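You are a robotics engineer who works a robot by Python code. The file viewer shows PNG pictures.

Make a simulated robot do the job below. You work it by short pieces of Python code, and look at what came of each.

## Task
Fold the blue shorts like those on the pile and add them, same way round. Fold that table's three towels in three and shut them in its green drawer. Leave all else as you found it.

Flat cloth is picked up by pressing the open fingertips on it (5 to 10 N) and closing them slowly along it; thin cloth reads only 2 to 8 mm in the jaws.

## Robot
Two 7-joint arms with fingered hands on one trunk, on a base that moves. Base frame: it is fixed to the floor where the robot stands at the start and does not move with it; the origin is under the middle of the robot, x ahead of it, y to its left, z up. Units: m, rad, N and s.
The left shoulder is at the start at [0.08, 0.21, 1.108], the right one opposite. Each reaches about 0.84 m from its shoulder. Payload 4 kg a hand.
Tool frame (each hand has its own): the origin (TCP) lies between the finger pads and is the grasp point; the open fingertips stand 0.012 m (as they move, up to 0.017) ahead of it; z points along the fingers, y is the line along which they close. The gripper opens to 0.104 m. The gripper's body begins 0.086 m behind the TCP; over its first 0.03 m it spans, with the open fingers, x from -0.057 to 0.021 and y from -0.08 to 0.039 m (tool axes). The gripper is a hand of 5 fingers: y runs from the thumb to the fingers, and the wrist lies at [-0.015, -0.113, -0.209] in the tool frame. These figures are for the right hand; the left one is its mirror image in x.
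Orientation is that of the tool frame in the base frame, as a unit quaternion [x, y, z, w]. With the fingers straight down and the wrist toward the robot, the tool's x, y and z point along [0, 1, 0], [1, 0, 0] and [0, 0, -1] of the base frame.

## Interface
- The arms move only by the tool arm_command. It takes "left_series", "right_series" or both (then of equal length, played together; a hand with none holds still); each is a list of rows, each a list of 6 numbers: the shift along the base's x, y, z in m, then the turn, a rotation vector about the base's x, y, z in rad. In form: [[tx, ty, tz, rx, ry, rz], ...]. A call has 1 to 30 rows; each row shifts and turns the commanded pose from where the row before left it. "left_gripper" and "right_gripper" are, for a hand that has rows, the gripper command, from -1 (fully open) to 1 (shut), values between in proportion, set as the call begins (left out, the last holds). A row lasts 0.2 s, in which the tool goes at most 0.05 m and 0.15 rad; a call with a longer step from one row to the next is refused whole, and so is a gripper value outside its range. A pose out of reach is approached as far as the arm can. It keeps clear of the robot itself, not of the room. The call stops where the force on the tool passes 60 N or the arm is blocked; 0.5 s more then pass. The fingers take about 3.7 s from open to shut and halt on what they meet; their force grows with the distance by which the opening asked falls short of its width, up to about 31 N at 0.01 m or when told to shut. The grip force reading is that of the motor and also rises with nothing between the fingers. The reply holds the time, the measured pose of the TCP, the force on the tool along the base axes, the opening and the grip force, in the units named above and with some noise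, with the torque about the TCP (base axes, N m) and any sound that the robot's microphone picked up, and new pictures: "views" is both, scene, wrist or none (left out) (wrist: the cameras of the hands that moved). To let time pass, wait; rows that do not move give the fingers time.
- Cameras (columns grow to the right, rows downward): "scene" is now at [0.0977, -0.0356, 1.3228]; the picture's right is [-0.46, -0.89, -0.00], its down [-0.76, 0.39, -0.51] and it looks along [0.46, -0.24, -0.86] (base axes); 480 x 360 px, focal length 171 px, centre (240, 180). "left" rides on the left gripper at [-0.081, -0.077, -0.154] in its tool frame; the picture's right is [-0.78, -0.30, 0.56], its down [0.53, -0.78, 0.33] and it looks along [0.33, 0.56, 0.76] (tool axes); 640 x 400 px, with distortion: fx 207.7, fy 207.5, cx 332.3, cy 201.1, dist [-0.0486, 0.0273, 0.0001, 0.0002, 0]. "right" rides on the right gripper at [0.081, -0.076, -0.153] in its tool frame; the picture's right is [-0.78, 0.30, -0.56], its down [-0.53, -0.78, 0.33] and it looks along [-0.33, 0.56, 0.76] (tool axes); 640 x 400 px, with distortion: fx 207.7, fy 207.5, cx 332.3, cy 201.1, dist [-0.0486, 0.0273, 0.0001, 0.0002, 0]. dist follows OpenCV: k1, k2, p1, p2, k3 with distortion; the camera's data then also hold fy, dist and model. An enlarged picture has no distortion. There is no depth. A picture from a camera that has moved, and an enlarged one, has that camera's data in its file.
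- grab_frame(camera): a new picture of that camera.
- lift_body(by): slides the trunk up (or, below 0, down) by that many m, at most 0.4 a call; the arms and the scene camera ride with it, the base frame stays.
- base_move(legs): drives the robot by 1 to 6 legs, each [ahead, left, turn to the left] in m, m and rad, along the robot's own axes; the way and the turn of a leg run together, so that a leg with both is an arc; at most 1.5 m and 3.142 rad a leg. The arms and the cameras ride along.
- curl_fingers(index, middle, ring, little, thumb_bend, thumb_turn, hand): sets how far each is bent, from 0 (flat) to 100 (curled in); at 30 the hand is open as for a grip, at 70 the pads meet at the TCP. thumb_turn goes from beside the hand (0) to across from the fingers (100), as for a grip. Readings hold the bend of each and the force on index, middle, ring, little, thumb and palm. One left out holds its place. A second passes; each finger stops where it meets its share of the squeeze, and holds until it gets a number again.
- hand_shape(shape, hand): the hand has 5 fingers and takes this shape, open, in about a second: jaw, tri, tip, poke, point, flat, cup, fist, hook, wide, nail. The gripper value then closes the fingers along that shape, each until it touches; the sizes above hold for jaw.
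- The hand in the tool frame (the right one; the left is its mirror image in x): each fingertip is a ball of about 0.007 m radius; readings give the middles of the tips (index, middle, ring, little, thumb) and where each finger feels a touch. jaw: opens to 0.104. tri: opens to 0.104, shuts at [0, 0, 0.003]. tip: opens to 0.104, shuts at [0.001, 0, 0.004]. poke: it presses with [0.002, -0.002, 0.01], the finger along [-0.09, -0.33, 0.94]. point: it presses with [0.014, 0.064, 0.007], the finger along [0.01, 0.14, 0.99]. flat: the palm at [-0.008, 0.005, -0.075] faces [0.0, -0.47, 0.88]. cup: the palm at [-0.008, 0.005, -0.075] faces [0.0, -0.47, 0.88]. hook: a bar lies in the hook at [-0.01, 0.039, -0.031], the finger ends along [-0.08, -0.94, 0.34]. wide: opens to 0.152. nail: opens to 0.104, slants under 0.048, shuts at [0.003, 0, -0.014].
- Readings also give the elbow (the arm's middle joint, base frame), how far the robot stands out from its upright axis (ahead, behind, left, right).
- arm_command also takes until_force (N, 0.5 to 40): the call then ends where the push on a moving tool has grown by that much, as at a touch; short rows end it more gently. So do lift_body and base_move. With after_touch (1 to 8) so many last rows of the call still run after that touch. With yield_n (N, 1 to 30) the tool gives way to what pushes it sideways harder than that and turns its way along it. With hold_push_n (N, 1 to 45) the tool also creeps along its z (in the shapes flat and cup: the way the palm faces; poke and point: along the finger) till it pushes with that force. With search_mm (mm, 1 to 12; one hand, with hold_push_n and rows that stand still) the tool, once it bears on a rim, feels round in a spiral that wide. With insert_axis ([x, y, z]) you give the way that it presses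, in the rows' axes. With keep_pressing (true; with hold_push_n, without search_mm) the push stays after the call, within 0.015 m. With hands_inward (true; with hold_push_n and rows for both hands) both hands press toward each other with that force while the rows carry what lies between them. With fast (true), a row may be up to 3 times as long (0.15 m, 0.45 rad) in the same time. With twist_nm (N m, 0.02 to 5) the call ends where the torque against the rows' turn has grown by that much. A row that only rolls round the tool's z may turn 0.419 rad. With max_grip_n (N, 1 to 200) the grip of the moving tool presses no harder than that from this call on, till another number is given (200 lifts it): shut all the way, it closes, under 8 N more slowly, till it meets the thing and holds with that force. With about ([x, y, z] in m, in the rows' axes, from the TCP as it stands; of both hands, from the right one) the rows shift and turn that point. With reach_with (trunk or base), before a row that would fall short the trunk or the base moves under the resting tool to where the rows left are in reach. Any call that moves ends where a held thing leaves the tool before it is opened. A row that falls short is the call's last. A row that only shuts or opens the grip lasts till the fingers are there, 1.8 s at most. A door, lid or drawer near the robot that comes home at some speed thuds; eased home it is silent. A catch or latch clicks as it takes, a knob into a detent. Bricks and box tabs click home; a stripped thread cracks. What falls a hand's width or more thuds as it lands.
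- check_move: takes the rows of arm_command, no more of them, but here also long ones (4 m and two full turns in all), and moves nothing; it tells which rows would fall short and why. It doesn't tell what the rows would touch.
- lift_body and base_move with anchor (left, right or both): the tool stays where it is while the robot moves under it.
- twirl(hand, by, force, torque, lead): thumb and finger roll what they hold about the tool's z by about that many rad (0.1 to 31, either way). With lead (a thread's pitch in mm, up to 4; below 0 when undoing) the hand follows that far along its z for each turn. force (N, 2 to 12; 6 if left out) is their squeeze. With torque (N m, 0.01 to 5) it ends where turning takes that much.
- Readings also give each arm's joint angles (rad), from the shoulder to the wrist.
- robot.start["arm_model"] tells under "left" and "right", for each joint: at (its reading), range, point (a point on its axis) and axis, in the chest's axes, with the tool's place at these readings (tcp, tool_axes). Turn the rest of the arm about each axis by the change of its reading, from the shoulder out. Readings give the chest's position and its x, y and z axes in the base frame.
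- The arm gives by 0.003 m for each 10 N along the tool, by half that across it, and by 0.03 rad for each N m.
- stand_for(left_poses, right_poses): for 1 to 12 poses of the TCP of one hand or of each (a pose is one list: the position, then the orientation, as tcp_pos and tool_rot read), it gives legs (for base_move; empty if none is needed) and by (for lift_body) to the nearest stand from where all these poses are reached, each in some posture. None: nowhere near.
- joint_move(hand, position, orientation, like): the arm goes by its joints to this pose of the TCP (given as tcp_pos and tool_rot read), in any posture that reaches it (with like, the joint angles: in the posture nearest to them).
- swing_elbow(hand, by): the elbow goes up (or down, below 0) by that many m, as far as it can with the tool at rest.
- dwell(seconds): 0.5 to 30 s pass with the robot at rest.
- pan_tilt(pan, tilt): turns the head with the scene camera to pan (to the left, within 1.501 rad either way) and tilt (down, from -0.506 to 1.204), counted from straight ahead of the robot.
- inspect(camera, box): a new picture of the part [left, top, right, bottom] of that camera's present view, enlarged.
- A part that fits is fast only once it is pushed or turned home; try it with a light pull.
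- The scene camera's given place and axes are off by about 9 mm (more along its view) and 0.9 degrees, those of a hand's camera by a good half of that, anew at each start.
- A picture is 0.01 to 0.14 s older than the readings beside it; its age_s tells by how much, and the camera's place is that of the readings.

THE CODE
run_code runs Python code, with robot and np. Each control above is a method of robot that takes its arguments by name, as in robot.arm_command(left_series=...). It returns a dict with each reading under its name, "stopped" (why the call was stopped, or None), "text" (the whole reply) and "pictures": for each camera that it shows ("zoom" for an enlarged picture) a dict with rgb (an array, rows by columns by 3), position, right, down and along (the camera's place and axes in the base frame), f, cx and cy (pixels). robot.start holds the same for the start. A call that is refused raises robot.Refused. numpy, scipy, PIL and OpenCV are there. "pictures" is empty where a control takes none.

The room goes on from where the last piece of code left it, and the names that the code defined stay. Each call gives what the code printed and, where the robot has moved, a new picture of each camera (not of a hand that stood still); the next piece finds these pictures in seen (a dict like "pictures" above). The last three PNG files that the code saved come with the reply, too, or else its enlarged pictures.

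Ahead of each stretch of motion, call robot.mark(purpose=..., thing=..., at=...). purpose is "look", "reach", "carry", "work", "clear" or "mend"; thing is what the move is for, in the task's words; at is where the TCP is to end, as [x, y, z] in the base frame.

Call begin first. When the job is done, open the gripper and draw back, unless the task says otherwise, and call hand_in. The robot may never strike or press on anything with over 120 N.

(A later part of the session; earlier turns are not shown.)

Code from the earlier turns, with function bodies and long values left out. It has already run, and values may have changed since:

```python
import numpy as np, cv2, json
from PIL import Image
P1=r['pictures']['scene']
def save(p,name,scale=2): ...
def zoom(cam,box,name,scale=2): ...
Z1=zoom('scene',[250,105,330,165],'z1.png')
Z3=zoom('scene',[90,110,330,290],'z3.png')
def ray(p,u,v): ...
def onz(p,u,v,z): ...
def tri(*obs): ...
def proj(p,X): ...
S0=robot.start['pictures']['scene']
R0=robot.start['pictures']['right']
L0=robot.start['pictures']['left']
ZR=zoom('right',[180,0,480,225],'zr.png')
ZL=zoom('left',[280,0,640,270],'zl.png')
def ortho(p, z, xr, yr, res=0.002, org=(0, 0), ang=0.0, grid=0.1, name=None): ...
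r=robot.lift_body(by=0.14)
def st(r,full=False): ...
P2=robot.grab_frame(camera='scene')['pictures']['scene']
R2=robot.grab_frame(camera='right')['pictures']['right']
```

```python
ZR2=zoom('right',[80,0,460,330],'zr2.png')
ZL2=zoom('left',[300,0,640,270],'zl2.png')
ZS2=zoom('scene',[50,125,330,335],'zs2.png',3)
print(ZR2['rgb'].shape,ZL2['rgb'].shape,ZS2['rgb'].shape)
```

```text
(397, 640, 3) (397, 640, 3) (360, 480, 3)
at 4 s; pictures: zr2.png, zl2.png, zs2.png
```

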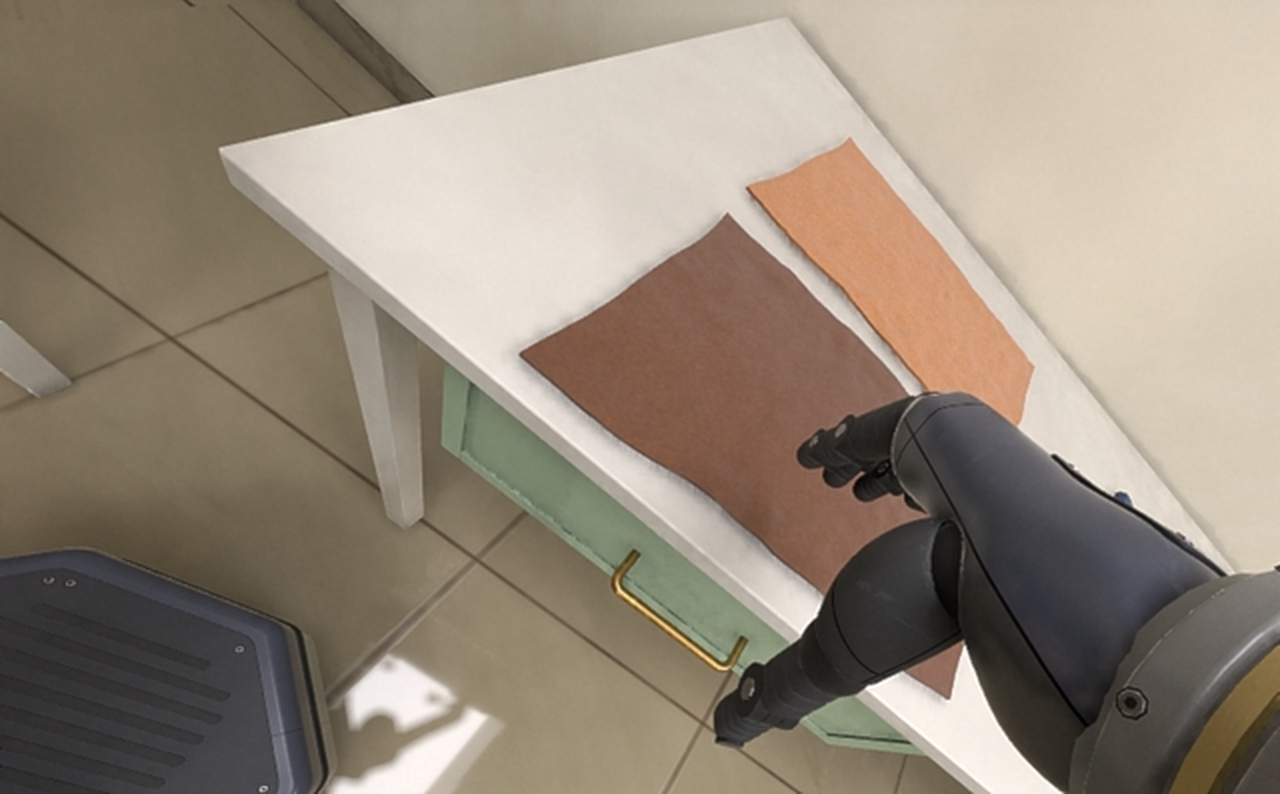

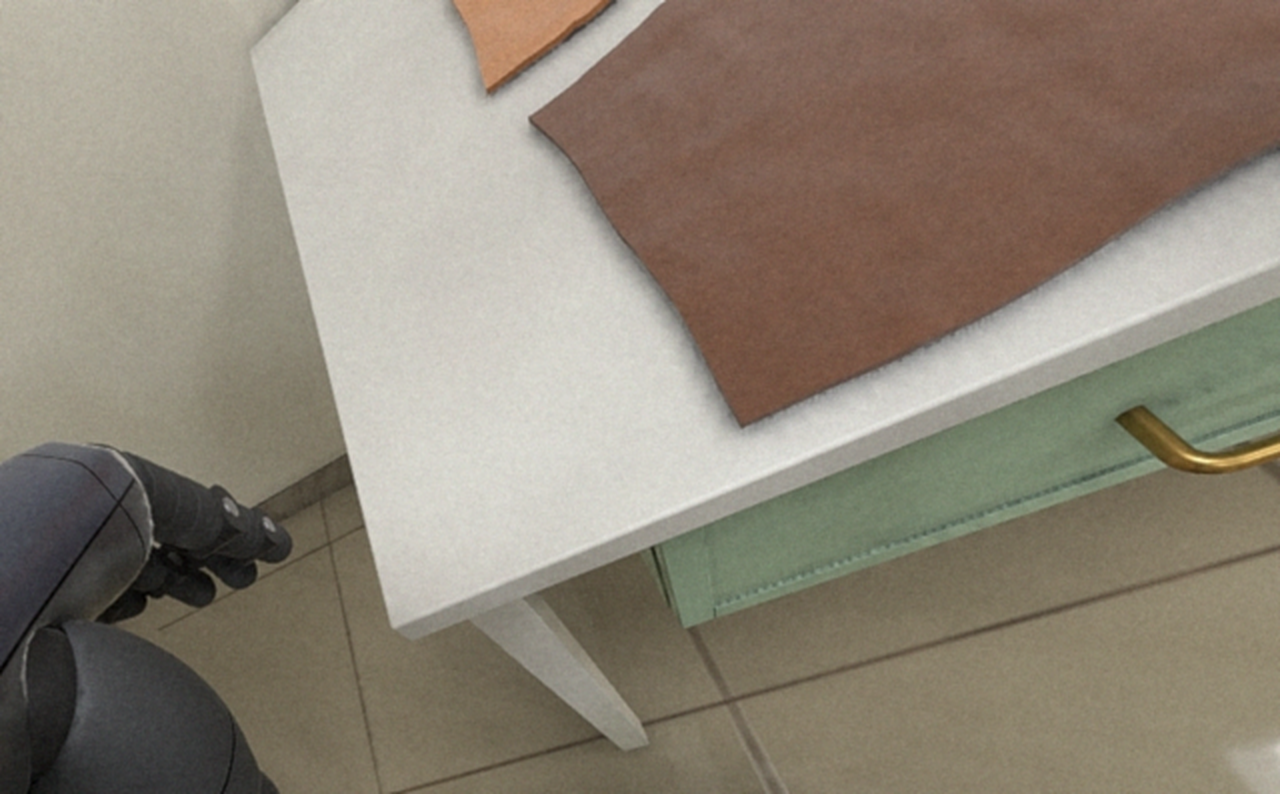

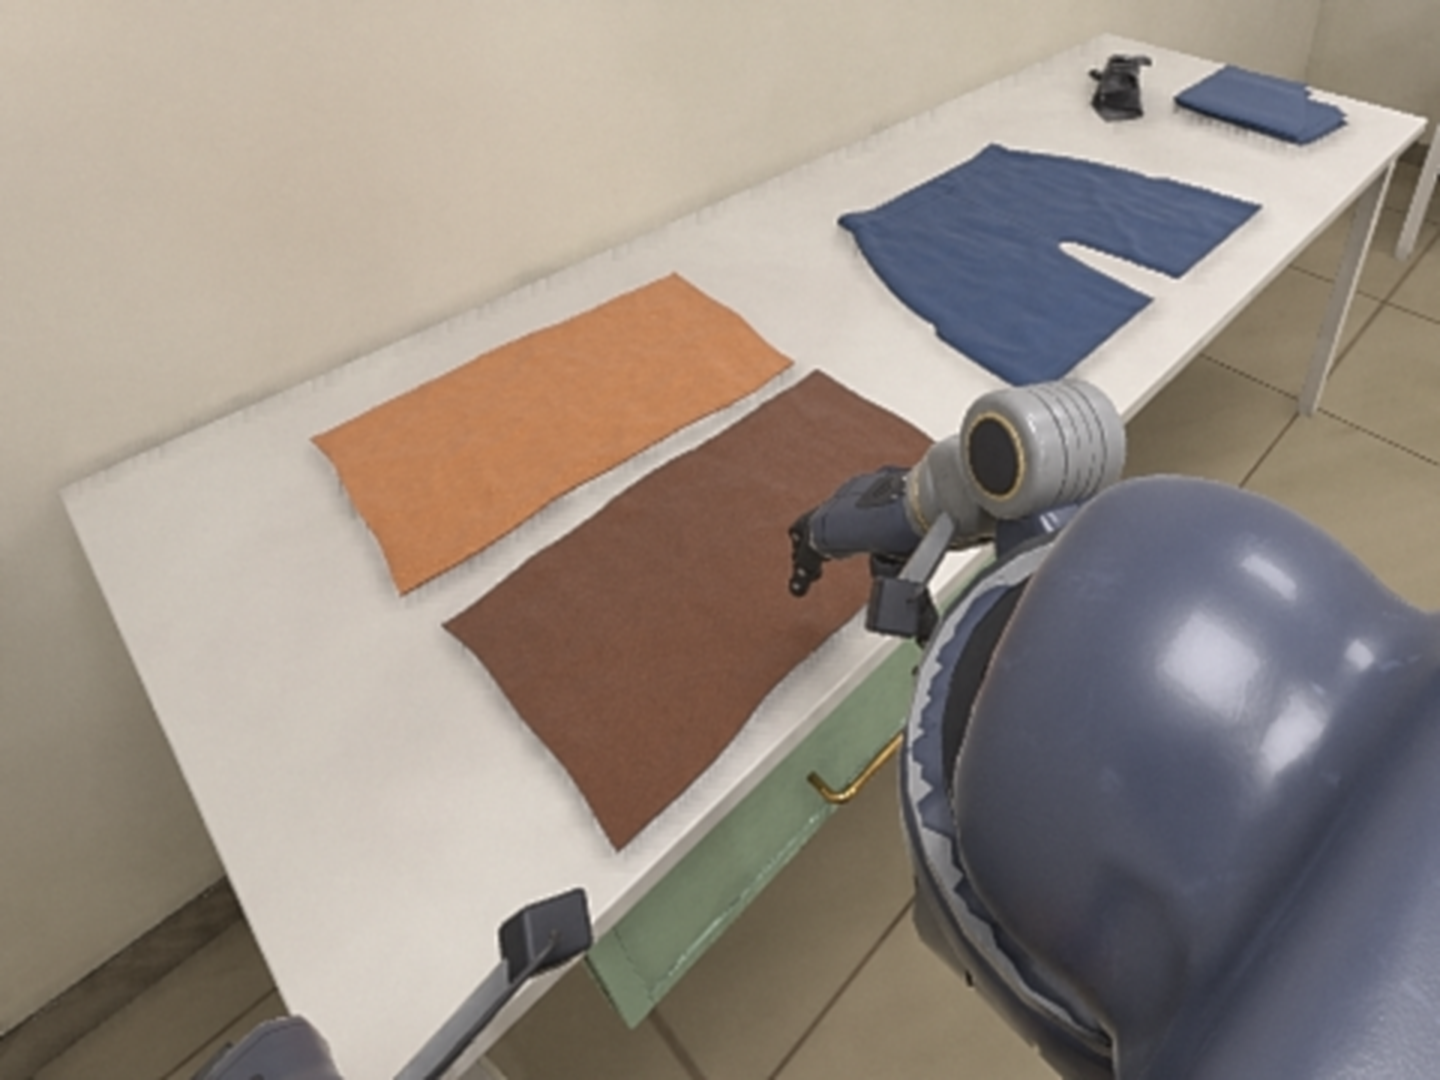

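```python
from scipy.optimize import least_squares
from scipy.spatial.transform import Rotation as Rot
V={'ZR':(ZR,2,'right'),'ZR2':(ZR2,2,'right'),'ZL':(ZL,2,'left'),'ZL2':(ZL2,2,'left'),'S0':(S0,3,'scene'),'Z3':(Z3,2,'scene'),'ZS2':(ZS2,3,'scene'),'P1':(P1,2,'scene'),'Z1':(Z1,2,'scene')}
OBS={
'BNL':{'ZR':(315,290),'ZR2':(520,353),'ZL':(736,138),'ZL2':(742,424),'S0':(718,498),'Z3':(287,641),'ZS2':(618,850)},
'BFL':{'ZR':(677,124),'ZR2':(727,212),'ZL2':(529,118),'S0':(666,354),'Z3':(141,465),'ZS2':(443,625)},
'ONL':{'ZR':(702,93),'ZR2':(747,186),'ZL2':(488,88),'S0':(650,331),'Z3':(108,440),'ZS2':(402,594)},
'OFL':{'ZR':(848,60),'ZR2':(850,138),'S0':(627,233),'Z3':(39,324),'ZS2':(310,439)},
'OFR':{'ZR':(1142,463),'ZR2':(1034,365),'S0':(854,206),'Z3':(351,205),'ZS2':(675,273)},
'ONR':{'ZR':(1126,622),'S0':(910,289),'Z3':(448,269),'ZS2':(794,362)},
'BFR':{'ZR':(1131,657),'S0':(926,299),'Z3':(468,275),'ZS2':(817,369)},
'BNR':{'ZR2':(949,698),'S0':(1019,416)},
'TFL':{'ZR2':(220,149),'ZL2':(392,627)},
'TBL':{'ZR2':(787,17),'ZL2':(250,52),'S0':(516,218),'ZS2':(60,494),'P1':(92,402)},
'TBR':{'S0':(1307,113),'ZS2':(1106,33),'Z1':(197,183)},
'TFR':{'ZS2':(1427,120),'P1':(664,269)},
'DBL':{'ZR':(146,548),'ZR2':(442,445),'ZL':(663,557),'ZL2':(685,628),'ZS2':(632,1028),'S0':(692,591)},
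'HL':{'ZR':(515,747),'ZR2':(635,553),'ZL2':(1130,413),'ZS2':(813,777),'Z3':(462,598),'S0':(822,531)},
'F1':{'ZR2':(476,558),'ZL':(725,681),'ZL2':(730,701),'S0':(709,666)},
}
CAL={c:np.zeros(6) for c in ('scene','left','right')}
def corr(p,c,cal=None):
    e=(cal or CAL)[c]
    Rm=np.stack([p['right'],p['down'],p['along']],1)
    u,_,vt=np.linalg.svd(Rm);Rm=u@vt
    R2_=Rm@Rot.from_rotvec(e[:3]).as_matrix()
    q=dict(p);q['right'],q['down'],q['along']=R2_[:,0],R2_[:,1],R2_[:,2];q['position']=np.array(p['position'])+Rm@e[3:]
    return q
def bundle(OBS,V,planes,extra=None,verbose=True):
    names=list(OBS)
    X0=[tri(*[(V[k][0],u/V[k][1],v/V[k][1]) for k,(u,v) in OBS[n].items()])[0] for n in names]
    def unpack(x):
        return {c:x[6*i:6*i+6] for i,c in enumerate(('scene','left','right'))},x[18],dict(zip(names,x[19:].reshape(-1,3)))
    def res(x):
        cal,zt,X=unpack(x);out=[]
        C={k:corr(V[k][0],V[k][2],cal) for k in V}
        for n in names:
            for k,(u,v) in OBS[n].items():
                e=(proj(C[k],X[n])[0]-np.array([u,v])/V[k][1])/C[k]['f']
                out+=list(e/0.003)
            if n in planes:
                kind,dz,sg=planes[n]
                out.append((X[n][2]-(zt if kind=='t' else 0)-dz)/sg)
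        for c in cal:
            k=1 if c=='scene' else 0.6
            out+=list(cal[c][:3]/(0.011*k))+list(cal[c][3:]/(np.array([0.005,0.005,0.009])*k))
        if extra: out+=list(extra(cal,zt,X))
        return np.nan_to_num(np.array(out),nan=100)
    x0=np.concatenate([np.zeros(18),[0.79],np.ravel(X0)])
    s=least_squares(res,x0,loss='soft_l1')
    cal,zt,X=unpack(s.x)
    if verbose:
        print('cost',s.cost,'n',len(s.fun),'zt',zt,'sd',np.sqrt(np.linalg.inv(s.jac.T@s.jac)[18,18]));print(cal)
        for n in X: print(n,X[n])
    return cal,zt,X
planes={n:('t',0.005,0.002) for n in ['BNL','BFL','ONL','OFL','OFR','ONR','BFR','BNR']}
planes.update({n:('t',0,0.001) for n in ['TFL','TBL','TBR','TFR']});planes['F1']=('f',0,0.001)
cal,ZT,XP=bundle(OBS,V,planes)
CAL.update(cal)
for a,b in [('TFL','TFR'),('TBL','TBR'),('TFL','TBL'),('TFR','TBR')]:
    d=XP[b]-XP[a];print(a,b,np.linalg.norm(d),np.arctan2(d[1],d[0]))
```

```text
cost 16.34739626661759 n 165 zt 0.8006334116453451 sd 0.004026809569271615
{'scene': array([ 0.0032,  0.0106, -0.0169,  0.0059, -0.009 , -0.0138]), 'left': array([ 0.0008, -0.0002, -0.005 ,  0.002 ,  0.0019,  0.0099]), 'right': array([-0.0007, -0.0008,  0.0025,  0.001 , -0.0009, -0.0127])}
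BNL [ 0.4352 -0.2211  0.8053]
BFL [ 0.7158 -0.2709  0.8062]
ONL [ 0.7776 -0.2715  0.8058]
OFL [ 1.0574 -0.3415  0.8056]
OFR [ 0.9606 -0.7891  0.8056]
ONR [ 0.6868 -0.7224  0.8058]
BFR [ 0.653  -0.7262  0.8057]
BNR [ 0.3735 -0.6751  0.8057]
TFL [ 0.4443 -0.0336  0.8005]
TBL [ 1.2023 -0.1688  0.8006]
TBR [ 0.8575 -2.1285  0.8006]
TFR [ 0.0951 -2.0006  0.8007]
DBL [ 0.4297 -0.174   0.5881]
HL [ 0.3963 -0.3781  0.6778]
F1 [ 0.4705 -0.2211  0.    ]
TFL TFR 1.9977214302959878 -1.746456255308248
TBL TBR 1.9897818816911117 -1.7449648382317298
TFL TBL 0.7699803134506418 -0.17655264581963864
TFR TBR 0.7729816380501048 -0.16627485827929697
at 4 s; pictures: none, as the robot has not moved
```

```python
TO=np.array([0.4443,-0.0336,0.]);TA=-0.175;ZT=0.80
RT=Rot.from_euler('z',TA)
def T2B(p): return TO+RT.apply(np.array(p,float))
def B2T(p): return RT.inv().apply(np.array(p,float)-TO)
def C(p,c='scene'): return corr(p,c)
def omap(p,c,z,xr,yr,res,name=None,grid=0.1): return ortho(corr(p,c),z,xr,yr,res,org=TO[:2],ang=TA,grid=grid,name=name)
def tz(p,c,u,v,z): return B2T(onz(corr(p,c),u,v,z))
for n in XP: print(n,B2T(XP[n]))
omap(ZS2,'scene',0.805,(-0.1,0.9),(-2.1,0.1),0.0015,'o.png')
# arm model
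AM=robot.start['arm_model']
def fk(h,q,allp=False):
    m=AM[h];R=np.eye(3);t=np.zeros(3);pts=[];axs=[]
    for i in range(7):
        a=np.array(m['axis'][i]);a=a/np.linalg.norm(a);p=np.array(m['point'][i])
        pts.append(R@p+t);axs.append(R@a)
        th=q[i]-m['at'][i];K=np.array([[0,-a[2],a[1]],[a[2],0,-a[0]],[-a[1],a[0],0]])
        Ri=np.eye(3)+np.sin(th)*K+(1-np.cos(th))*K@K
        t=t+R@(p-Ri@p);R=R@Ri
    P=R@np.array(m['tcp'])+t;RR=R@np.array(m['tool_axes']).T
    return (P,RR,np.array(pts),np.array(axs)) if allp else (P,RR)
print(fk('right',r['right_joint angles']),fk('left',r['left_joint angles']))
print(B2T([0,0,0]))
```

```text
BNL [ 0.0236 -0.1862  0.8053]
BFL [ 0.3086 -0.1864  0.8062]
ONL [ 0.3696 -0.1762  0.8058]
OFL [ 0.6574 -0.1965  0.8056]
OFR [ 0.6399 -0.6541  0.8056]
ONR [ 0.3587 -0.6361  0.8058]
BFR [ 0.3261 -0.6457  0.8057]
BNR [ 0.0419 -0.644   0.8057]
TFL [-0.     -0.      0.8005]
TBL [ 0.7699 -0.0012  0.8006]
TBR [ 0.7716 -1.991   0.8006]
TFR [-0.0014 -1.9977  0.8007]
DBL [ 0.0101 -0.1408  0.5881]
HL [ 0.0128 -0.3476  0.6778]
F1 [ 0.0585 -0.1801  0.    ]
(array([ 0.3136, -0.3827, -0.2738]), array([[-0.0018,  1.    ,  0.0015],
       [ 1.    ,  0.0018, -0.0005],
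       [-0.0005,  0.0015, -1.    ]])) (array([ 0.3577, -0.0421, -0.3032]), array([[ 0.0016,  1.    , -0.0003],
       [ 1.    , -0.0016,  0.0015],
       [ 0.0015, -0.0003, -1.    ]]))
[-0.4434 -0.0443  0.    ]
at 4 s; pictures: o.png
```

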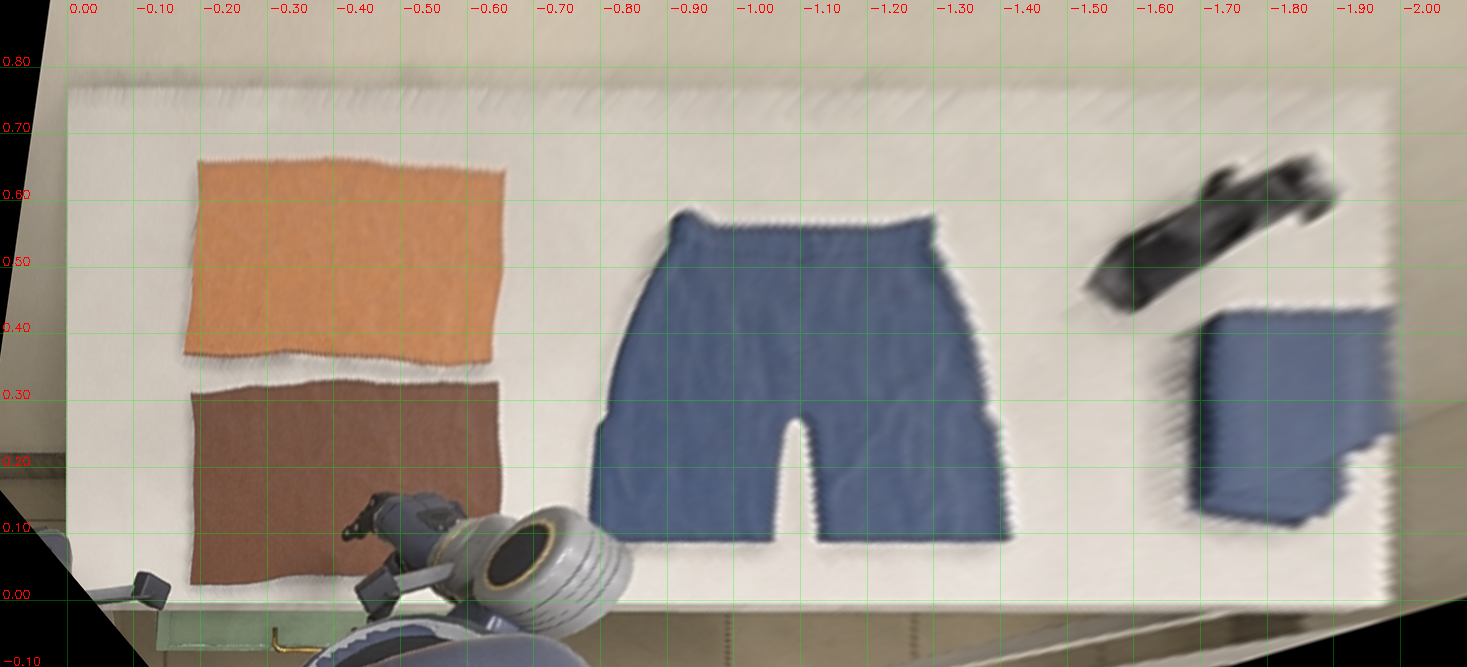

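```python
Zp=zoom('scene',[270,130,318,166],'zp.png')
LIM={h:np.array(AM[h]['range']) for h in AM}
def toolR(h,yaw,pitch=0.,lean=0.):
    """yaw: direction of thumb->fingers in the table frame; pitch>0: fingers point toward +tool y (wrist lower, behind); lean>0: little-finger side rises"""
    y=np.array([np.cos(yaw),np.sin(yaw),0]);z=np.array([0,0,-1.]);x=np.cross(y,z)
    R=np.stack([x,y,z],1)
    sg=1 if h=='right' else -1
    return R@Rot.from_rotvec([-pitch,0,0]).as_matrix()@Rot.from_rotvec([0,-sg*lean,0]).as_matrix()
def ik(h,P,R,q0,it=60,null=True):
    q=np.array(q0,float);lo,hi=LIM[h][:,0]+0.03,LIM[h][:,1]-0.03;mid=(lo+hi)/2;rg=(hi-lo)/2
    for k in range(it):
        p,Rc,pts,axs=fk(h,q,True)
        u,_,vt=np.linalg.svd(Rc);Rc=u@vt
        e=np.concatenate([P-p,0.3*Rot.from_matrix(R@Rc.T).as_rotvec()])
        if np.linalg.norm(e)<3e-4 and k>5: break
        J=np.concatenate([np.cross(axs,p-pts).T,0.3*axs.T])
        Ji=J.T@np.linalg.inv(J@J.T+4e-4*np.eye(6))
        dq=Ji@e
        if null and k<it-15:
            g=-((q-mid)/rg)**7*0.3
            dq+=(np.eye(7)-np.linalg.pinv(J)@J)@g
        m=np.abs(dq).max()
        if m>0.3:dq*=0.3/m
        q=np.clip(q+dq,lo,hi)
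    return q,np.linalg.norm(e)
def caps(h,q):
    p,R,pts,axs=fk(h,q,True);sg=1 if h=='right' else -1
    cam=p+R@np.array([sg*0.081,-0.076,-0.153]);palm=p+R@np.array([-sg*0.015,-0.02,-0.09]);tip=p+R@np.array([-sg*0.015,0,-0.02])
    return [(pts[1],pts[3],0.055),(pts[3],pts[5],0.048),(pts[5],palm,0.048),(palm,tip,0.045),(cam,cam+1e-4,0.025)]
def segd(a,b,c,d):
    t=np.linspace(0,1,9)[:,None];A=a+(b-a)*t;B=c+(d-c)*t
    return np.sqrt(((A[:,None]-B[None])**2).sum(-1).min())
def armgap(ql,qr):
    return min(segd(a,b,c,d)-r1-r2 for a,b,r1 in caps('left',ql) for c,d,r2 in caps('right',qr))
def bodygap(h,q):
    g=1
    for i,(a,b,r) in enumerate(caps(h,q)):
        for t in np.linspace(0.5 if i==0 else 0,1,5):
            p=a+(b-a)*t
            d=np.array([max(abs(p[0])-0.06,0),max(abs(p[1])-0.07,0),max(p[2]-0.05,0)])
            g=min(g,np.linalg.norm(d)-0.04-r)
    return g
def tochest(stand,P,R):
    X,Y,psi,zc=stand;Rz=Rot.from_euler('z',-psi).as_matrix()
    return Rz@(np.array(P)-np.array([X,Y,zc])),Rz@R
Q0={h:np.array(r[h+'_joint angles']) for h in ('left','right')}
def evalpath(seq,q0=None,verbose=True):
    q=dict(q0 or Q0);worst=[0,1,1,1];prev=None
    for stand,pl,pr in seq:
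        out=[]
        for h,pp in (('left',pl),('right',pr)):
            if pp is None: out.append((0,0,1,9));continue
            P,R=tochest(stand,*pp)
            p0,R0_=fk(h,q[h]);u,_,vt=np.linalg.svd(R0_);R0_=u@vt
            rv=Rot.from_matrix(R@R0_.T).as_rotvec();n=int(max(np.linalg.norm(P-p0)/0.1,np.linalg.norm(rv)/0.4))+1
            for i in range(1,n+1):
                q[h],e=ik(h,p0+(P-p0)*i/n,Rot.from_rotvec(rv*i/n).as_matrix()@R0_,q[h],it=60 if i==n else 25)
            pts=fk(h,q[h],True)[2]
            mar=np.min(np.minimum(q[h]-LIM[h][:,0],LIM[h][:,1]-q[h]))
            out.append((e,np.linalg.norm(pts[5]-pts[1]),mar,pts[3][2]+stand[3]))
        g=armgap(q['left'],q['right']);bg=min(bodygap(h,q[h]) for h in q)
        if verbose: print('L e%.3f d%.3f m%.2f ez%.2f | R e%.3f d%.3f m%.2f ez%.2f | gap %.3f body %.3f'%(*out[0],*out[1],g,bg),np.round(q['left'],1),np.round(q['right'],1))
        worst=[max(worst[0],out[0][0],out[1][0]),min(worst[1],g),min(worst[2],out[0][2],out[1][2]),min(worst[3],bg)]
    return worst,q
print(toolR('right',0),toolR('right',0,0.3,0)[:,2],toolR('right',0,0,0.3)@np.array([-1,0,0]))
D=np.pi/180
for psi,Y0,Y1 in [(-40,-1.05,-0.80),(-55,-0.95,-0.70),(-30,-1.15,-0.8)]:
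    print(psi)
    s0=(-0.23,Y0,psi*D,1.2);s1=(-0.23,Y1,psi*D,1.2)
    seq=[(s0,([0.53,-1.28,0.81],toolR('left',-70*D,0,15*D)),([0.12,-1.39,0.81],toolR('right',-80*D,0,0))),
         (s0,([0.53,-1.20,0.94],toolR('left',-70*D,0,15*D)),([0.12,-1.22,1.0],toolR('right',-80*D,0,0))),
         (s1,([0.53,-1.20+Y1-Y0,0.94],toolR('left',-70*D,0,15*D)),([0.12,-1.22+Y1-Y0,1.0],toolR('right',-80*D,0,0))),
         (s1,([0.53,-0.915,0.83],toolR('left',-70*D,20*D,15*D)),([0.12,-0.80,0.83],toolR('right',-80*D,20*D,0)))]
    evalpath(seq)
```

```text
[[ 0.  1.  0.]
 [ 1.  0.  0.]
 [ 0.  0. -1.]] [ 0.2955  0.     -0.9553] [ 0.     -0.9553  0.2955]
-40
L e0.000 d0.577 m0.40 ez1.04 | R e0.000 d0.430 m0.22 ez0.95 | gap 0.101 body 0.081 [ 0.1  1.1  0.7  0.4 -0.1 -0.9 -1.2] [-0.   0.6 -1.   1.4 -0.2 -1.8  1.6]
L e0.000 d0.519 m0.64 ez1.05 | R e0.000 d0.417 m0.17 ez1.04 | gap -0.004 body -0.092 [ 0.1  1.1  0.7  0.9 -0.1 -1.4 -1.2] [-1.6  1.   0.8  1.5 -1.5 -1.8  1. ]
L e0.000 d0.519 m0.64 ez1.05 | R e0.000 d0.417 m0.24 ez1.05 | gap -0.005 body -0.095 [ 0.1  1.1  0.7  0.9 -0.1 -1.4 -1.2] [-1.6  1.1  0.9  1.5 -1.6 -1.8  1. ]
L e0.000 d0.519 m0.86 ez0.98 | R e0.000 d0.579 m0.18 ez1.04 | gap 0.001 body -0.095 [ 0.1  0.8  0.9  0.9  0.4 -1.1 -1.7] [-1.7  1.   0.8  0.4 -1.6 -1.8  2. ]
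-55
L e0.000 d0.581 m0.36 ez1.05 | R e0.000 d0.499 m0.50 ez0.99 | gap 0.128 body 0.083 [ 0.3  1.1  0.7  0.4 -0.3 -0.8 -1.1] [-0.2  0.8 -0.9  1.   0.  -1.5  1.4]
L e0.000 d0.515 m0.68 ez1.05 | R e0.000 d0.442 m0.17 ez1.23 | gap 0.030 body 0.095 [ 0.2  1.1  0.8  1.  -0.2 -1.3 -1.2] [-0.3  1.7 -1.7  1.4  1.1 -1.8  2.1]
L e0.000 d0.515 m0.68 ez1.05 | R e0.000 d0.442 m0.25 ez1.26 | gap 0.030 body 0.093 [ 0.2  1.1  0.8  1.  -0.2 -1.3 -1.2] [-0.3  1.7 -1.8  1.4  1.2 -1.8  2.1]
L e0.000 d0.508 m0.91 ez0.98 | R e0.000 d0.544 m0.18 ez1.13 | gap -0.040 body -0.006 [ 0.2  0.8  1.   1.   0.3 -1.1 -1.6] [-1.1  1.3 -2.   0.7  1.1 -1.8  2.4]
-30
L e0.000 d0.572 m0.46 ez1.03 | R e0.000 d0.406 m0.37 ez0.98 | gap 0.059 body -0.095 [ 0.   1.   0.6  0.5 -0.  -1.  -1.3] [ 1.5 -0.8 -1.7  1.5 -1.3 -1.3  1.1]
L e0.000 d0.523 m0.59 ez1.05 | R e0.005 d0.437 m0.03 ez1.06 | gap -0.037 body -0.095 [ 0.1  1.1  0.6  0.9 -0.  -1.4 -1.3] [ 1.5 -1.1 -2.2  1.4 -1.6 -1.9  1.2]
L e0.000 d0.523 m0.59 ez1.05 | R e0.005 d0.437 m0.03 ez1.06 | gap -0.037 body -0.095 [ 0.1  1.1  0.6  0.9 -0.  -1.4 -1.3] [ 1.5 -1.1 -2.2  1.4 -1.6 -1.9  1.2]
L e0.000 d0.544 m0.71 ez1.00 | R e0.000 d0.562 m0.10 ez1.05 | gap -0.003 body -0.095 [ 0.   0.9  0.8  0.7  0.4 -1.  -1.6] [ 1.5 -1.1 -1.9  0.6 -1.9 -1.8  2. ]
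at 4 s; pictures: zp.png
```

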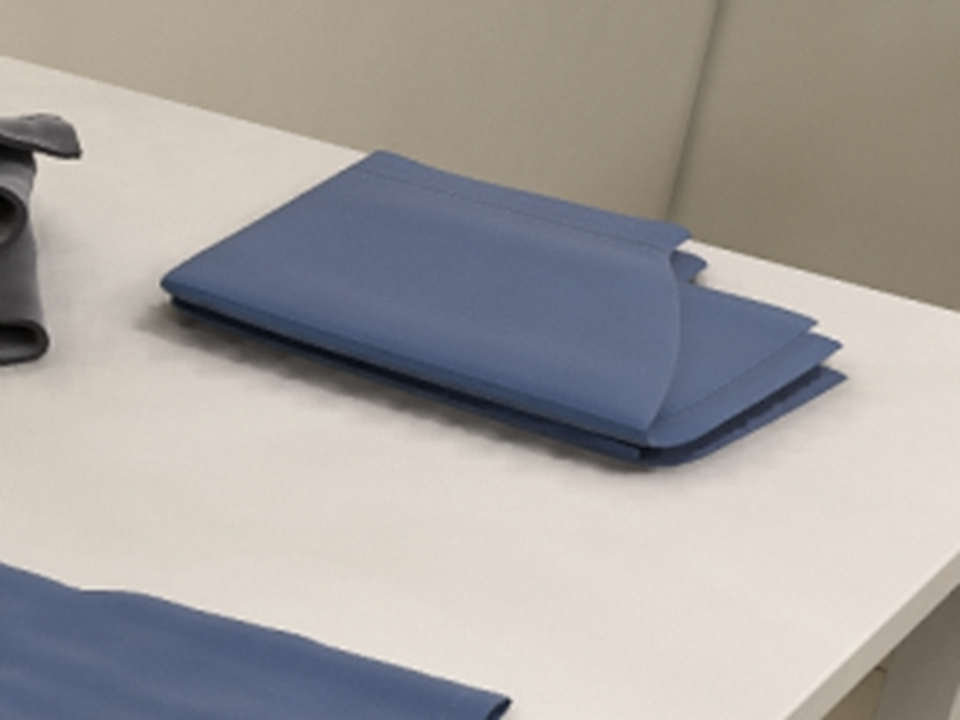

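```python
for h in ('left','right'):
    p,R,pts,axs=fk(h,np.zeros(7),True);print(h,p,'\n',R,'\n',pts,'\n',axs)
```

```text
left [ 0.0444  0.1955 -0.8355] 
 [[ 0.0001  0.7993 -0.6009]
 [ 1.     -0.0006 -0.0007]
 [-0.0009 -0.6009 -0.7993]] 
 [[ 0.0785  0.2113  0.07  ]
 [ 0.0786  0.2112 -0.    ]
 [ 0.0787  0.2112 -0.0901]
 [ 0.0589  0.211  -0.3001]
 [ 0.079   0.2109 -0.3961]
 [ 0.0794  0.2107 -0.6001]
 [ 0.0795  0.2106 -0.6702]] 
 [[-0.0012  0.0011  1.    ]
 [-0.     -1.      0.001 ]
 [-0.0013  0.001   1.    ]
 [-0.0001 -1.      0.001 ]
 [-0.0013  0.001   1.    ]
 [-0.0001 -1.      0.001 ]
 [-0.0011  0.0009  1.    ]]
right [ 0.0442 -0.1947 -0.835 ] 
 [[-0.      0.7993 -0.6009]
 [ 1.     -0.0007 -0.001 ]
 [-0.0013 -0.6009 -0.7993]] 
 [[ 0.0785 -0.2087  0.0704]
 [ 0.0786 -0.2088  0.0004]
 [ 0.0787 -0.2088 -0.0896]
 [ 0.059  -0.2091 -0.2996]
 [ 0.0791 -0.2092 -0.3956]
 [ 0.0793 -0.2094 -0.5996]
 [ 0.0793 -0.2095 -0.6696]] 
 [[ 0.0012 -0.0011 -1.    ]
 [ 0.0001 -1.      0.001 ]
 [ 0.0011 -0.0011 -1.    ]
 [ 0.     -1.      0.0011]
 [ 0.0011 -0.0012 -1.    ]
 [ 0.0001 -1.      0.0012]
 [ 0.001  -0.0012 -1.    ]]
at 4 s; pictures: none, as the robot has not moved
```

```python
R0Z=np.array([[0,0.7986,-0.6018],[1,0,0],[0,-0.6018,-0.7986]])
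def Ry_(a):
    c,s=np.cos(a),np.sin(a);return np.array([[c,0,s],[0,1,0],[-s,0,c]])
def aik(h,P,R,n=48):
    sg=1 if h=='left' else -1
    S=np.array([0.0786,0.2112 if h=='left' else -0.2088,0])
    R7=R@R0Z.T
    W=P-R7@np.array([-0.035,-sg*0.015,-0.2354])
    d=np.linalg.norm(W-S);Lk=np.hypot(0.02,0.3);off=2*np.arctan2(0.02,0.3)
    if d>0.5975: return None
    q4=2*np.arccos(d/2/Lk)-off
    if q4>LIM[h][3,1] or q4<LIM[h][3,0]: return None
    u=np.array([-0.02,0,-0.3]);w=u+Ry_(-q4)@np.array([0.02,0,-0.3])
    a1=w/np.linalg.norm(w);a2=u-a1*(u@a1);rho=np.linalg.norm(a2);a2/=rho;A=np.stack([a1,a2,np.cross(a1,a2)],1)
    b1=(W-S)/d;dn=np.array([0,0,-1.]);dn=dn-b1*(dn@b1);dn/=np.linalg.norm(dn);ot=np.cross(b1,dn)*sg
    ph=np.linspace(-0.6,2.0,n)
    b2=np.cos(ph)[:,None]*dn+np.sin(ph)[:,None]*ot
    B=np.stack([np.tile(b1,(n,1)),b2,np.cross(b1,b2)],2)
    R3=B@A.T
    def zyz(M,sgn):
        th=sgn*np.arccos(np.clip(M[:,2,2],-1,1))
        return np.arctan2(sgn*M[:,1,2],sgn*M[:,0,2]),th,np.arctan2(sgn*M[:,2,1],-sgn*M[:,2,0])
    a,b,c=zyz(R3,-1)
    M=np.transpose(R3@Ry_(-q4),(0,2,1))@R7
    e,f,g=zyz(M,1)
    Q=np.stack([sg*a,-b,sg*c,np.full(n,q4),sg*e,-f,sg*g],1)
    mar=np.minimum(Q-LIM[h][:,0],LIM[h][:,1]-Q);mar[:,3]+=0.3
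    E=S+b1*d/2+b2*rho
    return dict(Q=Q,mar=mar.min(1),E=E,W=W,S=S,d=d,ph=ph,P=P,R=R,h=h)
def spheres(s,i):
    sg=1 if s['h']=='right' else -1;P,R=s['P'],s['R']
    cam=P+R@np.array([sg*0.081,-0.076,-0.153]);palm=P+R@np.array([-sg*0.015,-0.01,-0.08]);tip=P+R@np.array([-sg*0.015,0,-0.025])
    t=np.array([0.35,0.6,0.8,1])[:,None];t2=np.array([0.2,0.4,0.6,0.8,1])[:,None]
    pts=np.concatenate([s['S']+(s['E'][i]-s['S'])*t,s['E'][i]+(s['W']-s['E'][i])*t2,[s['W']*0.67+palm*0.33,s['W']*0.33+palm*0.67,palm,tip,cam]])
    return pts,np.array([0.055]*4+[0.045]*4+[0.052,0.042,0.042,0.048,0.04,0.025])
def bodyg(pts,rad):
    d=np.stack([np.maximum(np.abs(pts[:,0])-0.06,0),np.maximum(np.abs(pts[:,1])-0.07,0),np.maximum(pts[:,2]-0.3,0)],1)
    return (np.linalg.norm(d,axis=1)-0.045-rad).min()
def best(h,stand,P,R):
    s=aik(h,*tochest(stand,P,R))
    if s is None: return None
    sc=np.minimum(s['mar'],0.3)-0.05*np.abs(s['ph']-0.4)-5*np.maximum(0,0.9-(s['E'][:,2]+stand[3]))
    for i in np.argsort(-sc)[:24]:
        pts,rad=spheres(s,i);bg=bodyg(pts,rad)
        if bg>0.015: break
    return dict(q=s['Q'][i],mar=s['mar'][i],d=s['d'],ph=s['ph'][i],ez=s['E'][i,2]+stand[3],pts=pts,rad=rad,bg=bg)
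def ev(seq,verbose=False):
    sc=1
    for stand,pl,pr in seq:
        a=best('left',stand,*pl) if pl else 0;b=best('right',stand,*pr) if pr else 0
        if a is None or b is None:
            if verbose: print('unreachable',a is None,b is None);sc=-1;continue
            return -1
        g=(np.linalg.norm(a['pts'][:,None]-b['pts'][None],axis=2)-a['rad'][:,None]-b['rad'][None]).min() if (a and b) else 1
        for x in (a,b):
            if x: sc=min(sc,x['mar']/5,(0.6-x['d'])*2,x['bg']+0.02,0.1-0.05*abs(x['ph']-0.4))
        sc=min(sc,g)
        if verbose: print(' | '.join('d%.3f m%.2f ph%.1f ez%.2f bg%.2f %s'%(x['d'],x['mar'],x['ph'],x['ez'],x['bg'],np.round(x['q'],1)) for x in (a,b) if x),'gap %.3f'%g)
    return sc
for h in ('left','right'):
    p,R=fk(h,Q0[h]);s=aik(h,p,R);i=np.argmin(np.linalg.norm(s['Q']-Q0[h],axis=1));print(s['Q'][i],Q0[h],s['ph'][i])
import time
def fold1(x,far):
    psi,Y0,dY,zc,ln,pf0,pf1,pn1,yn,yf=x
    near='right' if far=='left' else 'left'
    s0=(-0.23,Y0,psi*D,zc);s1=(-0.23,Y0+dY,psi*D,zc);seq=[]
    Yc=-1.097
    for stand,fy,fz,ny,nz,k in [(s0,-0.19,0.81,-0.29,0.81,0),(s0,-min(dY/2,0.15),0.93,-dY/2,0.99,0.3),(s1,min(dY/2,0.15),0.93,dY/2,0.99,0.6),(s1,0.185,0.83,0.285,0.83,1)]:
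        d={far:([0.525,Yc+fy,fz],toolR(far,yf*D,k*pf1*D*-np.sign(yf),ln*D)),near:([0.125,Yc+ny,nz],toolR(near,yn*D,k*pn1*D*-np.sign(yn),0))}
        seq.append((stand,d['left'],d['right']))
    return seq
rng=np.random.default_rng(0)
for far in ('left','right'):
  for yn0 in (90,-90):
    t0=time.time();bs=(-2,None);sgn=-1 if far=='left' else 1
    for k in range(2500):
        if k<1200 or bs[0]<-0.9: x=np.array([sgn*rng.uniform(10,80),rng.uniform(-1.7,-0.7),rng.uniform(0.1,0.45),rng.uniform(1.12,1.3),rng.uniform(0,25),0,15,15,yn0+rng.uniform(-20,20),sgn*90+rng.uniform(-20,20)])
        else:
            x=bs[1]+rng.normal(size=10)*np.array([4,.03,.02,.015,3,0,0,0,4,4]);x[4]=np.clip(x[4],0,25);x[8]=np.clip(x[8],yn0-20,yn0+20);x[9]=np.clip(x[9],sgn*90-20,sgn*90+20)
        s=ev(fold1(x,far))
        if s>bs[0]:bs=(s,x)
    print(far,yn0,bs,time.time()-t0);ev(fold1(bs[1],far),True)
```

```text
[-1.3915  0.3178  0.4976  1.9443 -0.6402 -1.7184  0.616 ] [-1.414  0.321  0.525  1.944 -0.646 -1.714  0.609] -0.15744680851063825
[ 1.6948  0.2451 -0.7575  2.2106  0.6984 -1.8512 -0.5312] [ 1.71   0.246 -0.775  2.21   0.7   -1.848 -0.529] 0.174468085106383
left 90 (np.float64(0.06425531914893617), array([-28.4605,  -1.1416,   0.4528,   1.1536,  25.    ,   0.    ,
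        15.    ,  15.    ,  90.979 , -70.    ])) 6.171793699264526
d0.542 m1.03 ph0.4 ez0.96 bg0.09 [ 0.3  0.9 -0.5  0.8  0.5 -0.9 -0.8] | d0.446 m0.32 ph0.7 ez0.94 bg0.09 [ 0.4  0.8 -1.   1.3  1.4 -1.7 -1.4] gap 0.193
d0.498 m0.84 ph0.4 ez0.98 bg0.10 [ 0.4  1.  -0.5  1.1  0.6 -1.2 -0.8] | d0.410 m0.33 ph1.1 ez1.07 bg0.11 [ 0.3  1.3 -1.1  1.5  1.7 -1.7 -0.9] gap 0.183
d0.555 m0.92 ph0.4 ez1.02 bg0.09 [ 0.1  1.2 -0.4  0.7  0.5 -0.9 -0.7] | d0.408 m0.33 ph1.1 ez1.09 bg0.11 [ 0.3  1.4 -1.1  1.5  1.7 -1.7 -0.8] gap 0.106
d0.547 m0.99 ph0.4 ez0.96 bg0.09 [ 0.2  0.9 -0.5  0.7  0.6 -0.6 -0.8] | d0.414 m0.33 ph0.7 ez0.95 bg0.08 [ 0.   0.9 -1.   1.5  1.1 -1.7 -0.9] gap 0.088
left -90 (np.float64(0.04489361702127659), array([-60.1671,  -0.9287,   0.4387,   1.1918,  22.1192,   0.    ,
        15.    ,  15.    , -71.8468, -74.2415])) 5.564196825027466
d0.564 m0.84 ph0.4 ez1.01 bg0.11 [ 0.6  1.  -0.5  0.6  0.5 -0.8 -0.8] | d0.513 m0.65 ph0.4 ez0.97 bg0.04 [-0.4  0.8 -0.5  1.  -0.2 -1.4  1.1] gap 0.157
d0.506 m0.92 ph0.4 ez1.01 bg0.11 [ 0.8  1.  -0.5  1.   0.5 -1.1 -0.7] | d0.453 m0.31 ph1.4 ez1.17 bg0.08 [-0.2  1.5 -1.5  1.3  0.7 -1.7  1.6] gap 0.161
d0.577 m0.71 ph0.4 ez1.07 bg0.11 [ 0.4  1.2 -0.4  0.4  0.5 -0.8 -0.6] | d0.445 m0.30 ph1.5 ez1.17 bg0.08 [-0.2  1.5 -1.5  1.3  0.7 -1.7  1.7] gap 0.079
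d0.570 m0.78 ph0.4 ez1.01 bg0.11 [ 0.5  1.  -0.5  0.5  0.7 -0.5 -0.8] | d0.471 m0.42 ph0.4 ez0.94 bg0.03 [-0.7  0.6 -0.6  1.2 -0.5 -1.6  1.4] gap 0.048
right 90 (np.float64(0.04372844598624553), array([58.1322, -1.6378,  0.4219,  1.2278, 23.4508,  0.    , 15.    ,
       15.    , 70.    , 75.0809])) 3.879396438598633
d0.488 m0.42 ph0.4 ez0.98 bg0.02 [-0.7  0.6 -0.6  1.1 -0.3 -1.6  1.5] | d0.577 m0.70 ph0.4 ez1.05 bg0.10 [ 0.5  1.  -0.4  0.4  0.5 -0.6 -0.9] gap 0.044
d0.451 m0.32 ph1.4 ez1.19 bg0.08 [-0.2  1.5 -1.5  1.3  0.9 -1.7  1.7] | d0.577 m0.70 ph0.4 ez1.11 bg0.11 [ 0.4  1.2 -0.4  0.4  0.4 -0.9 -0.7] gap 0.064
d0.459 m0.32 ph1.4 ez1.19 bg0.08 [-0.2  1.4 -1.4  1.3  0.9 -1.7  1.6] | d0.521 m0.79 ph0.4 ez1.05 bg0.11 [ 0.7  1.  -0.5  0.9  0.4 -1.2 -0.8] gap 0.142
d0.520 m0.54 ph0.4 ez1.01 bg0.04 [-0.4  0.8 -0.5  0.9  0.  -1.5  1. ] | d0.577 m0.70 ph0.4 ez1.06 bg0.11 [ 0.5  1.1 -0.4  0.4  0.3 -0.9 -0.8] gap 0.154
right -90 (np.float64(0.06578936766468169), array([ 32.8447,  -1.4363,   0.4729,   1.2189,  25.    ,   0.    ,
        15.    ,  15.    , -91.9319,  75.0032])) 6.568023920059204
d0.471 m0.53 ph0.4 ez0.96 bg0.05 [-0.3  0.6 -0.7  1.2  1.  -1.5 -1.2] | d0.554 m0.93 ph0.4 ez1.01 bg0.09 [ 0.4  0.9 -0.5  0.7  0.7 -0.8 -1.1] gap 0.095
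d0.424 m0.33 ph0.7 ez1.04 bg0.08 [-0.   1.  -0.9  1.4  1.4 -1.7 -1. ] | d0.545 m0.94 ph0.4 ez1.06 bg0.09 [ 0.3  1.1 -0.4  0.7  0.5 -1.1 -0.9] gap 0.084
d0.426 m0.33 ph0.6 ez1.03 bg0.08 [-0.   0.9 -0.8  1.4  1.5 -1.7 -1. ] | d0.497 m0.70 ph0.4 ez1.03 bg0.11 [ 0.6  0.9 -0.5  1.1  0.6 -1.3 -1.1] gap 0.168
d0.485 m0.36 ph0.4 ez0.96 bg0.06 [ 0.   0.6 -0.6  1.1  1.3 -1.6 -1.5] | d0.537 m0.93 ph0.4 ez1.02 bg0.10 [ 0.5  0.9 -0.5  0.8  0.5 -1.1 -1.1] gap 0.207
at 4 s; pictures: none, as the robot has not moved
```

```python
ims=[omap(p,c,0.0,(-1.0,0.6),(-2.2,0.4),0.004,grid=0.2) for p,c in ((P2,'scene'),(S0,'scene'),(R2,'right'),(P1,'scene'))]
Image.fromarray(np.vstack([np.hstack(ims[:2]),np.hstack(ims[2:])])).save('floor.png')
```

```text
at 4 s; pictures: floor.png
```

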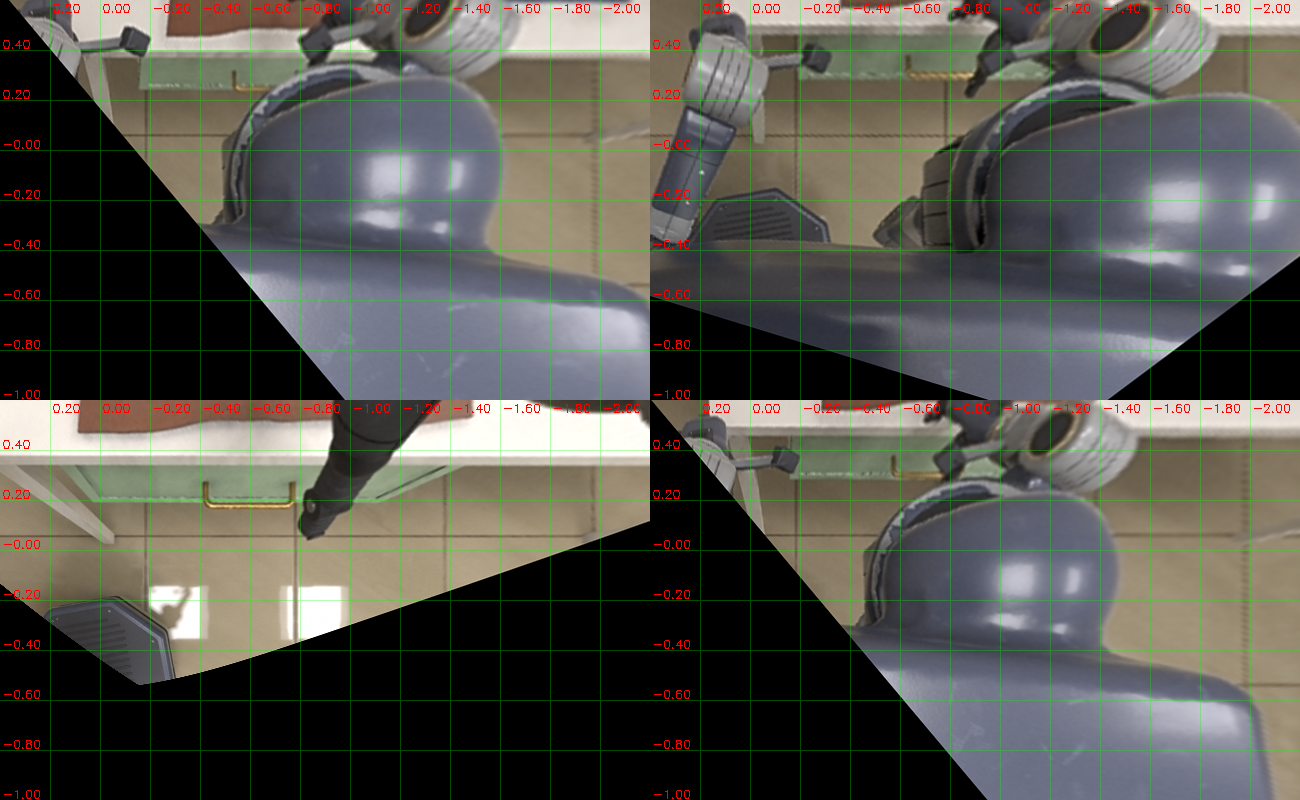

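```python
LAST={'r':r}
def keep(r): LAST['r']=r;return r
def baseT(r=None):
    x,y,h=(r or LAST['r'])['robot x, y, heading'];p=B2T([x,y,0]);return np.array([p[0],p[1],h-TA])
def leg(a,b):
    th=b[2]-a[2];c,s=np.cos(a[2]),np.sin(a[2]);d=np.array([[c,s],[-s,c]])@(np.array(b[:2])-np.array(a[:2]))
    if abs(th)>1e-4:
        Vm=np.array([[np.sin(th),-(1-np.cos(th))],[1-np.cos(th),np.sin(th)]])/th;d=np.linalg.solve(Vm,d)
    return [float(d[0]),float(d[1]),float(th)]
def drive(*ps,**kw):
    a=baseT();legs=[]
    for b in ps: legs.append(leg(a,b));a=np.array(b)
    r=keep(robot.base_move(legs=legs,**kw));print('legs',np.round(legs,3),'->',baseT(),'stopped',r['stopped']);return r
def poseT(h,r=None):
    r=r or LAST['r'];return B2T(r[h+'_tcp_pos']),(RT.inv()*Rot.from_quat(r[h+'_tool_rot'])).as_matrix()
def mark(purpose,thing,atT): robot.mark(purpose=purpose,thing=thing,at=[float(v) for v in T2B(atT)])
def st(r=None,full=False):
    r=r or LAST['r']
    print('t',r['time'],'stopped',r['stopped'],'baseT',baseT(r),'chest z',r['chest position'][2])
    for h in ('left','right'):
        p,R=poseT(h,r)
        print(' ',h,'posT',p,'z',np.round(R[:,2],2),'y',np.round(R[:,1],2),'F',np.round(RT.inv().apply(r[h+'_ft_force']),1),'w',r[h+'_grip_width'],'gf',r[h+'_grip_force'],'ff',r[h+'_finger forces'],'elbz',r[h+'_elbow'][2])
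        if full: print('     q',r[h+'_joint angles'],'bend',r[h+'_bend'],'tips',r[h+'_fingertips'])
    ex=[l for l in r['text'].split('\n') if not l.startswith(('left_','right_','time','trunk travel','robot x','stands out','chest ','head pan'))]
    if ex: print('  >>',ex)
def carried(h,b):
    a=baseT();p,_=poseT(h);d=Rot.from_euler('z',b[2]-a[2]).apply(p-np.array([a[0],a[1],0]));return d+np.array([b[0],b[1],0])
tgt=(-0.25,-1.12,-30*D)
mark('reach','blue shorts',carried('left',tgt))
r=drive((-0.31,-0.75,-20*D),tgt)
r=keep(robot.pan_tilt(pan=0.25,tilt=0.85))
st()
P3=r['pictures']['scene'];save(P3,'p3.png',3)
omap(P3,'scene',0.805,(-0.1,0.9),(-2.1,0.1),0.0015,'o.png');
```

```text
legs [[ 0.197 -0.702 -0.527]
 [ 0.211 -0.31  -0.175]] -> [-0.2589 -1.1302 -0.537 ] stopped None
t 12.1 stopped None baseT [-0.2589 -1.1303 -0.537 ] chest z 1.2483
  left posT [ 0.0263 -1.3546  0.945 ] z [-0.  0. -1.] y [ 0.86 -0.51 -0.  ] F [1.4 0.3 1.3] w 0.1037 gf 0.0 ff [0.1, 0.1, 0.0, 0.1, 0.0, 0.0] elbz 0.958
  right posT [-0.1872 -1.6248  0.9732] z [-0.  0. -1.] y [ 0.86 -0.51 -0.  ] F [0.8 0.1 1.2] w 0.1037 gf 0.0 ff [0.1, 0.1, 0.0, 0.0, 0.0, 0.1] elbz 0.954
at 12 s; pictures: scene, right, left, p3.png, o.png
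```

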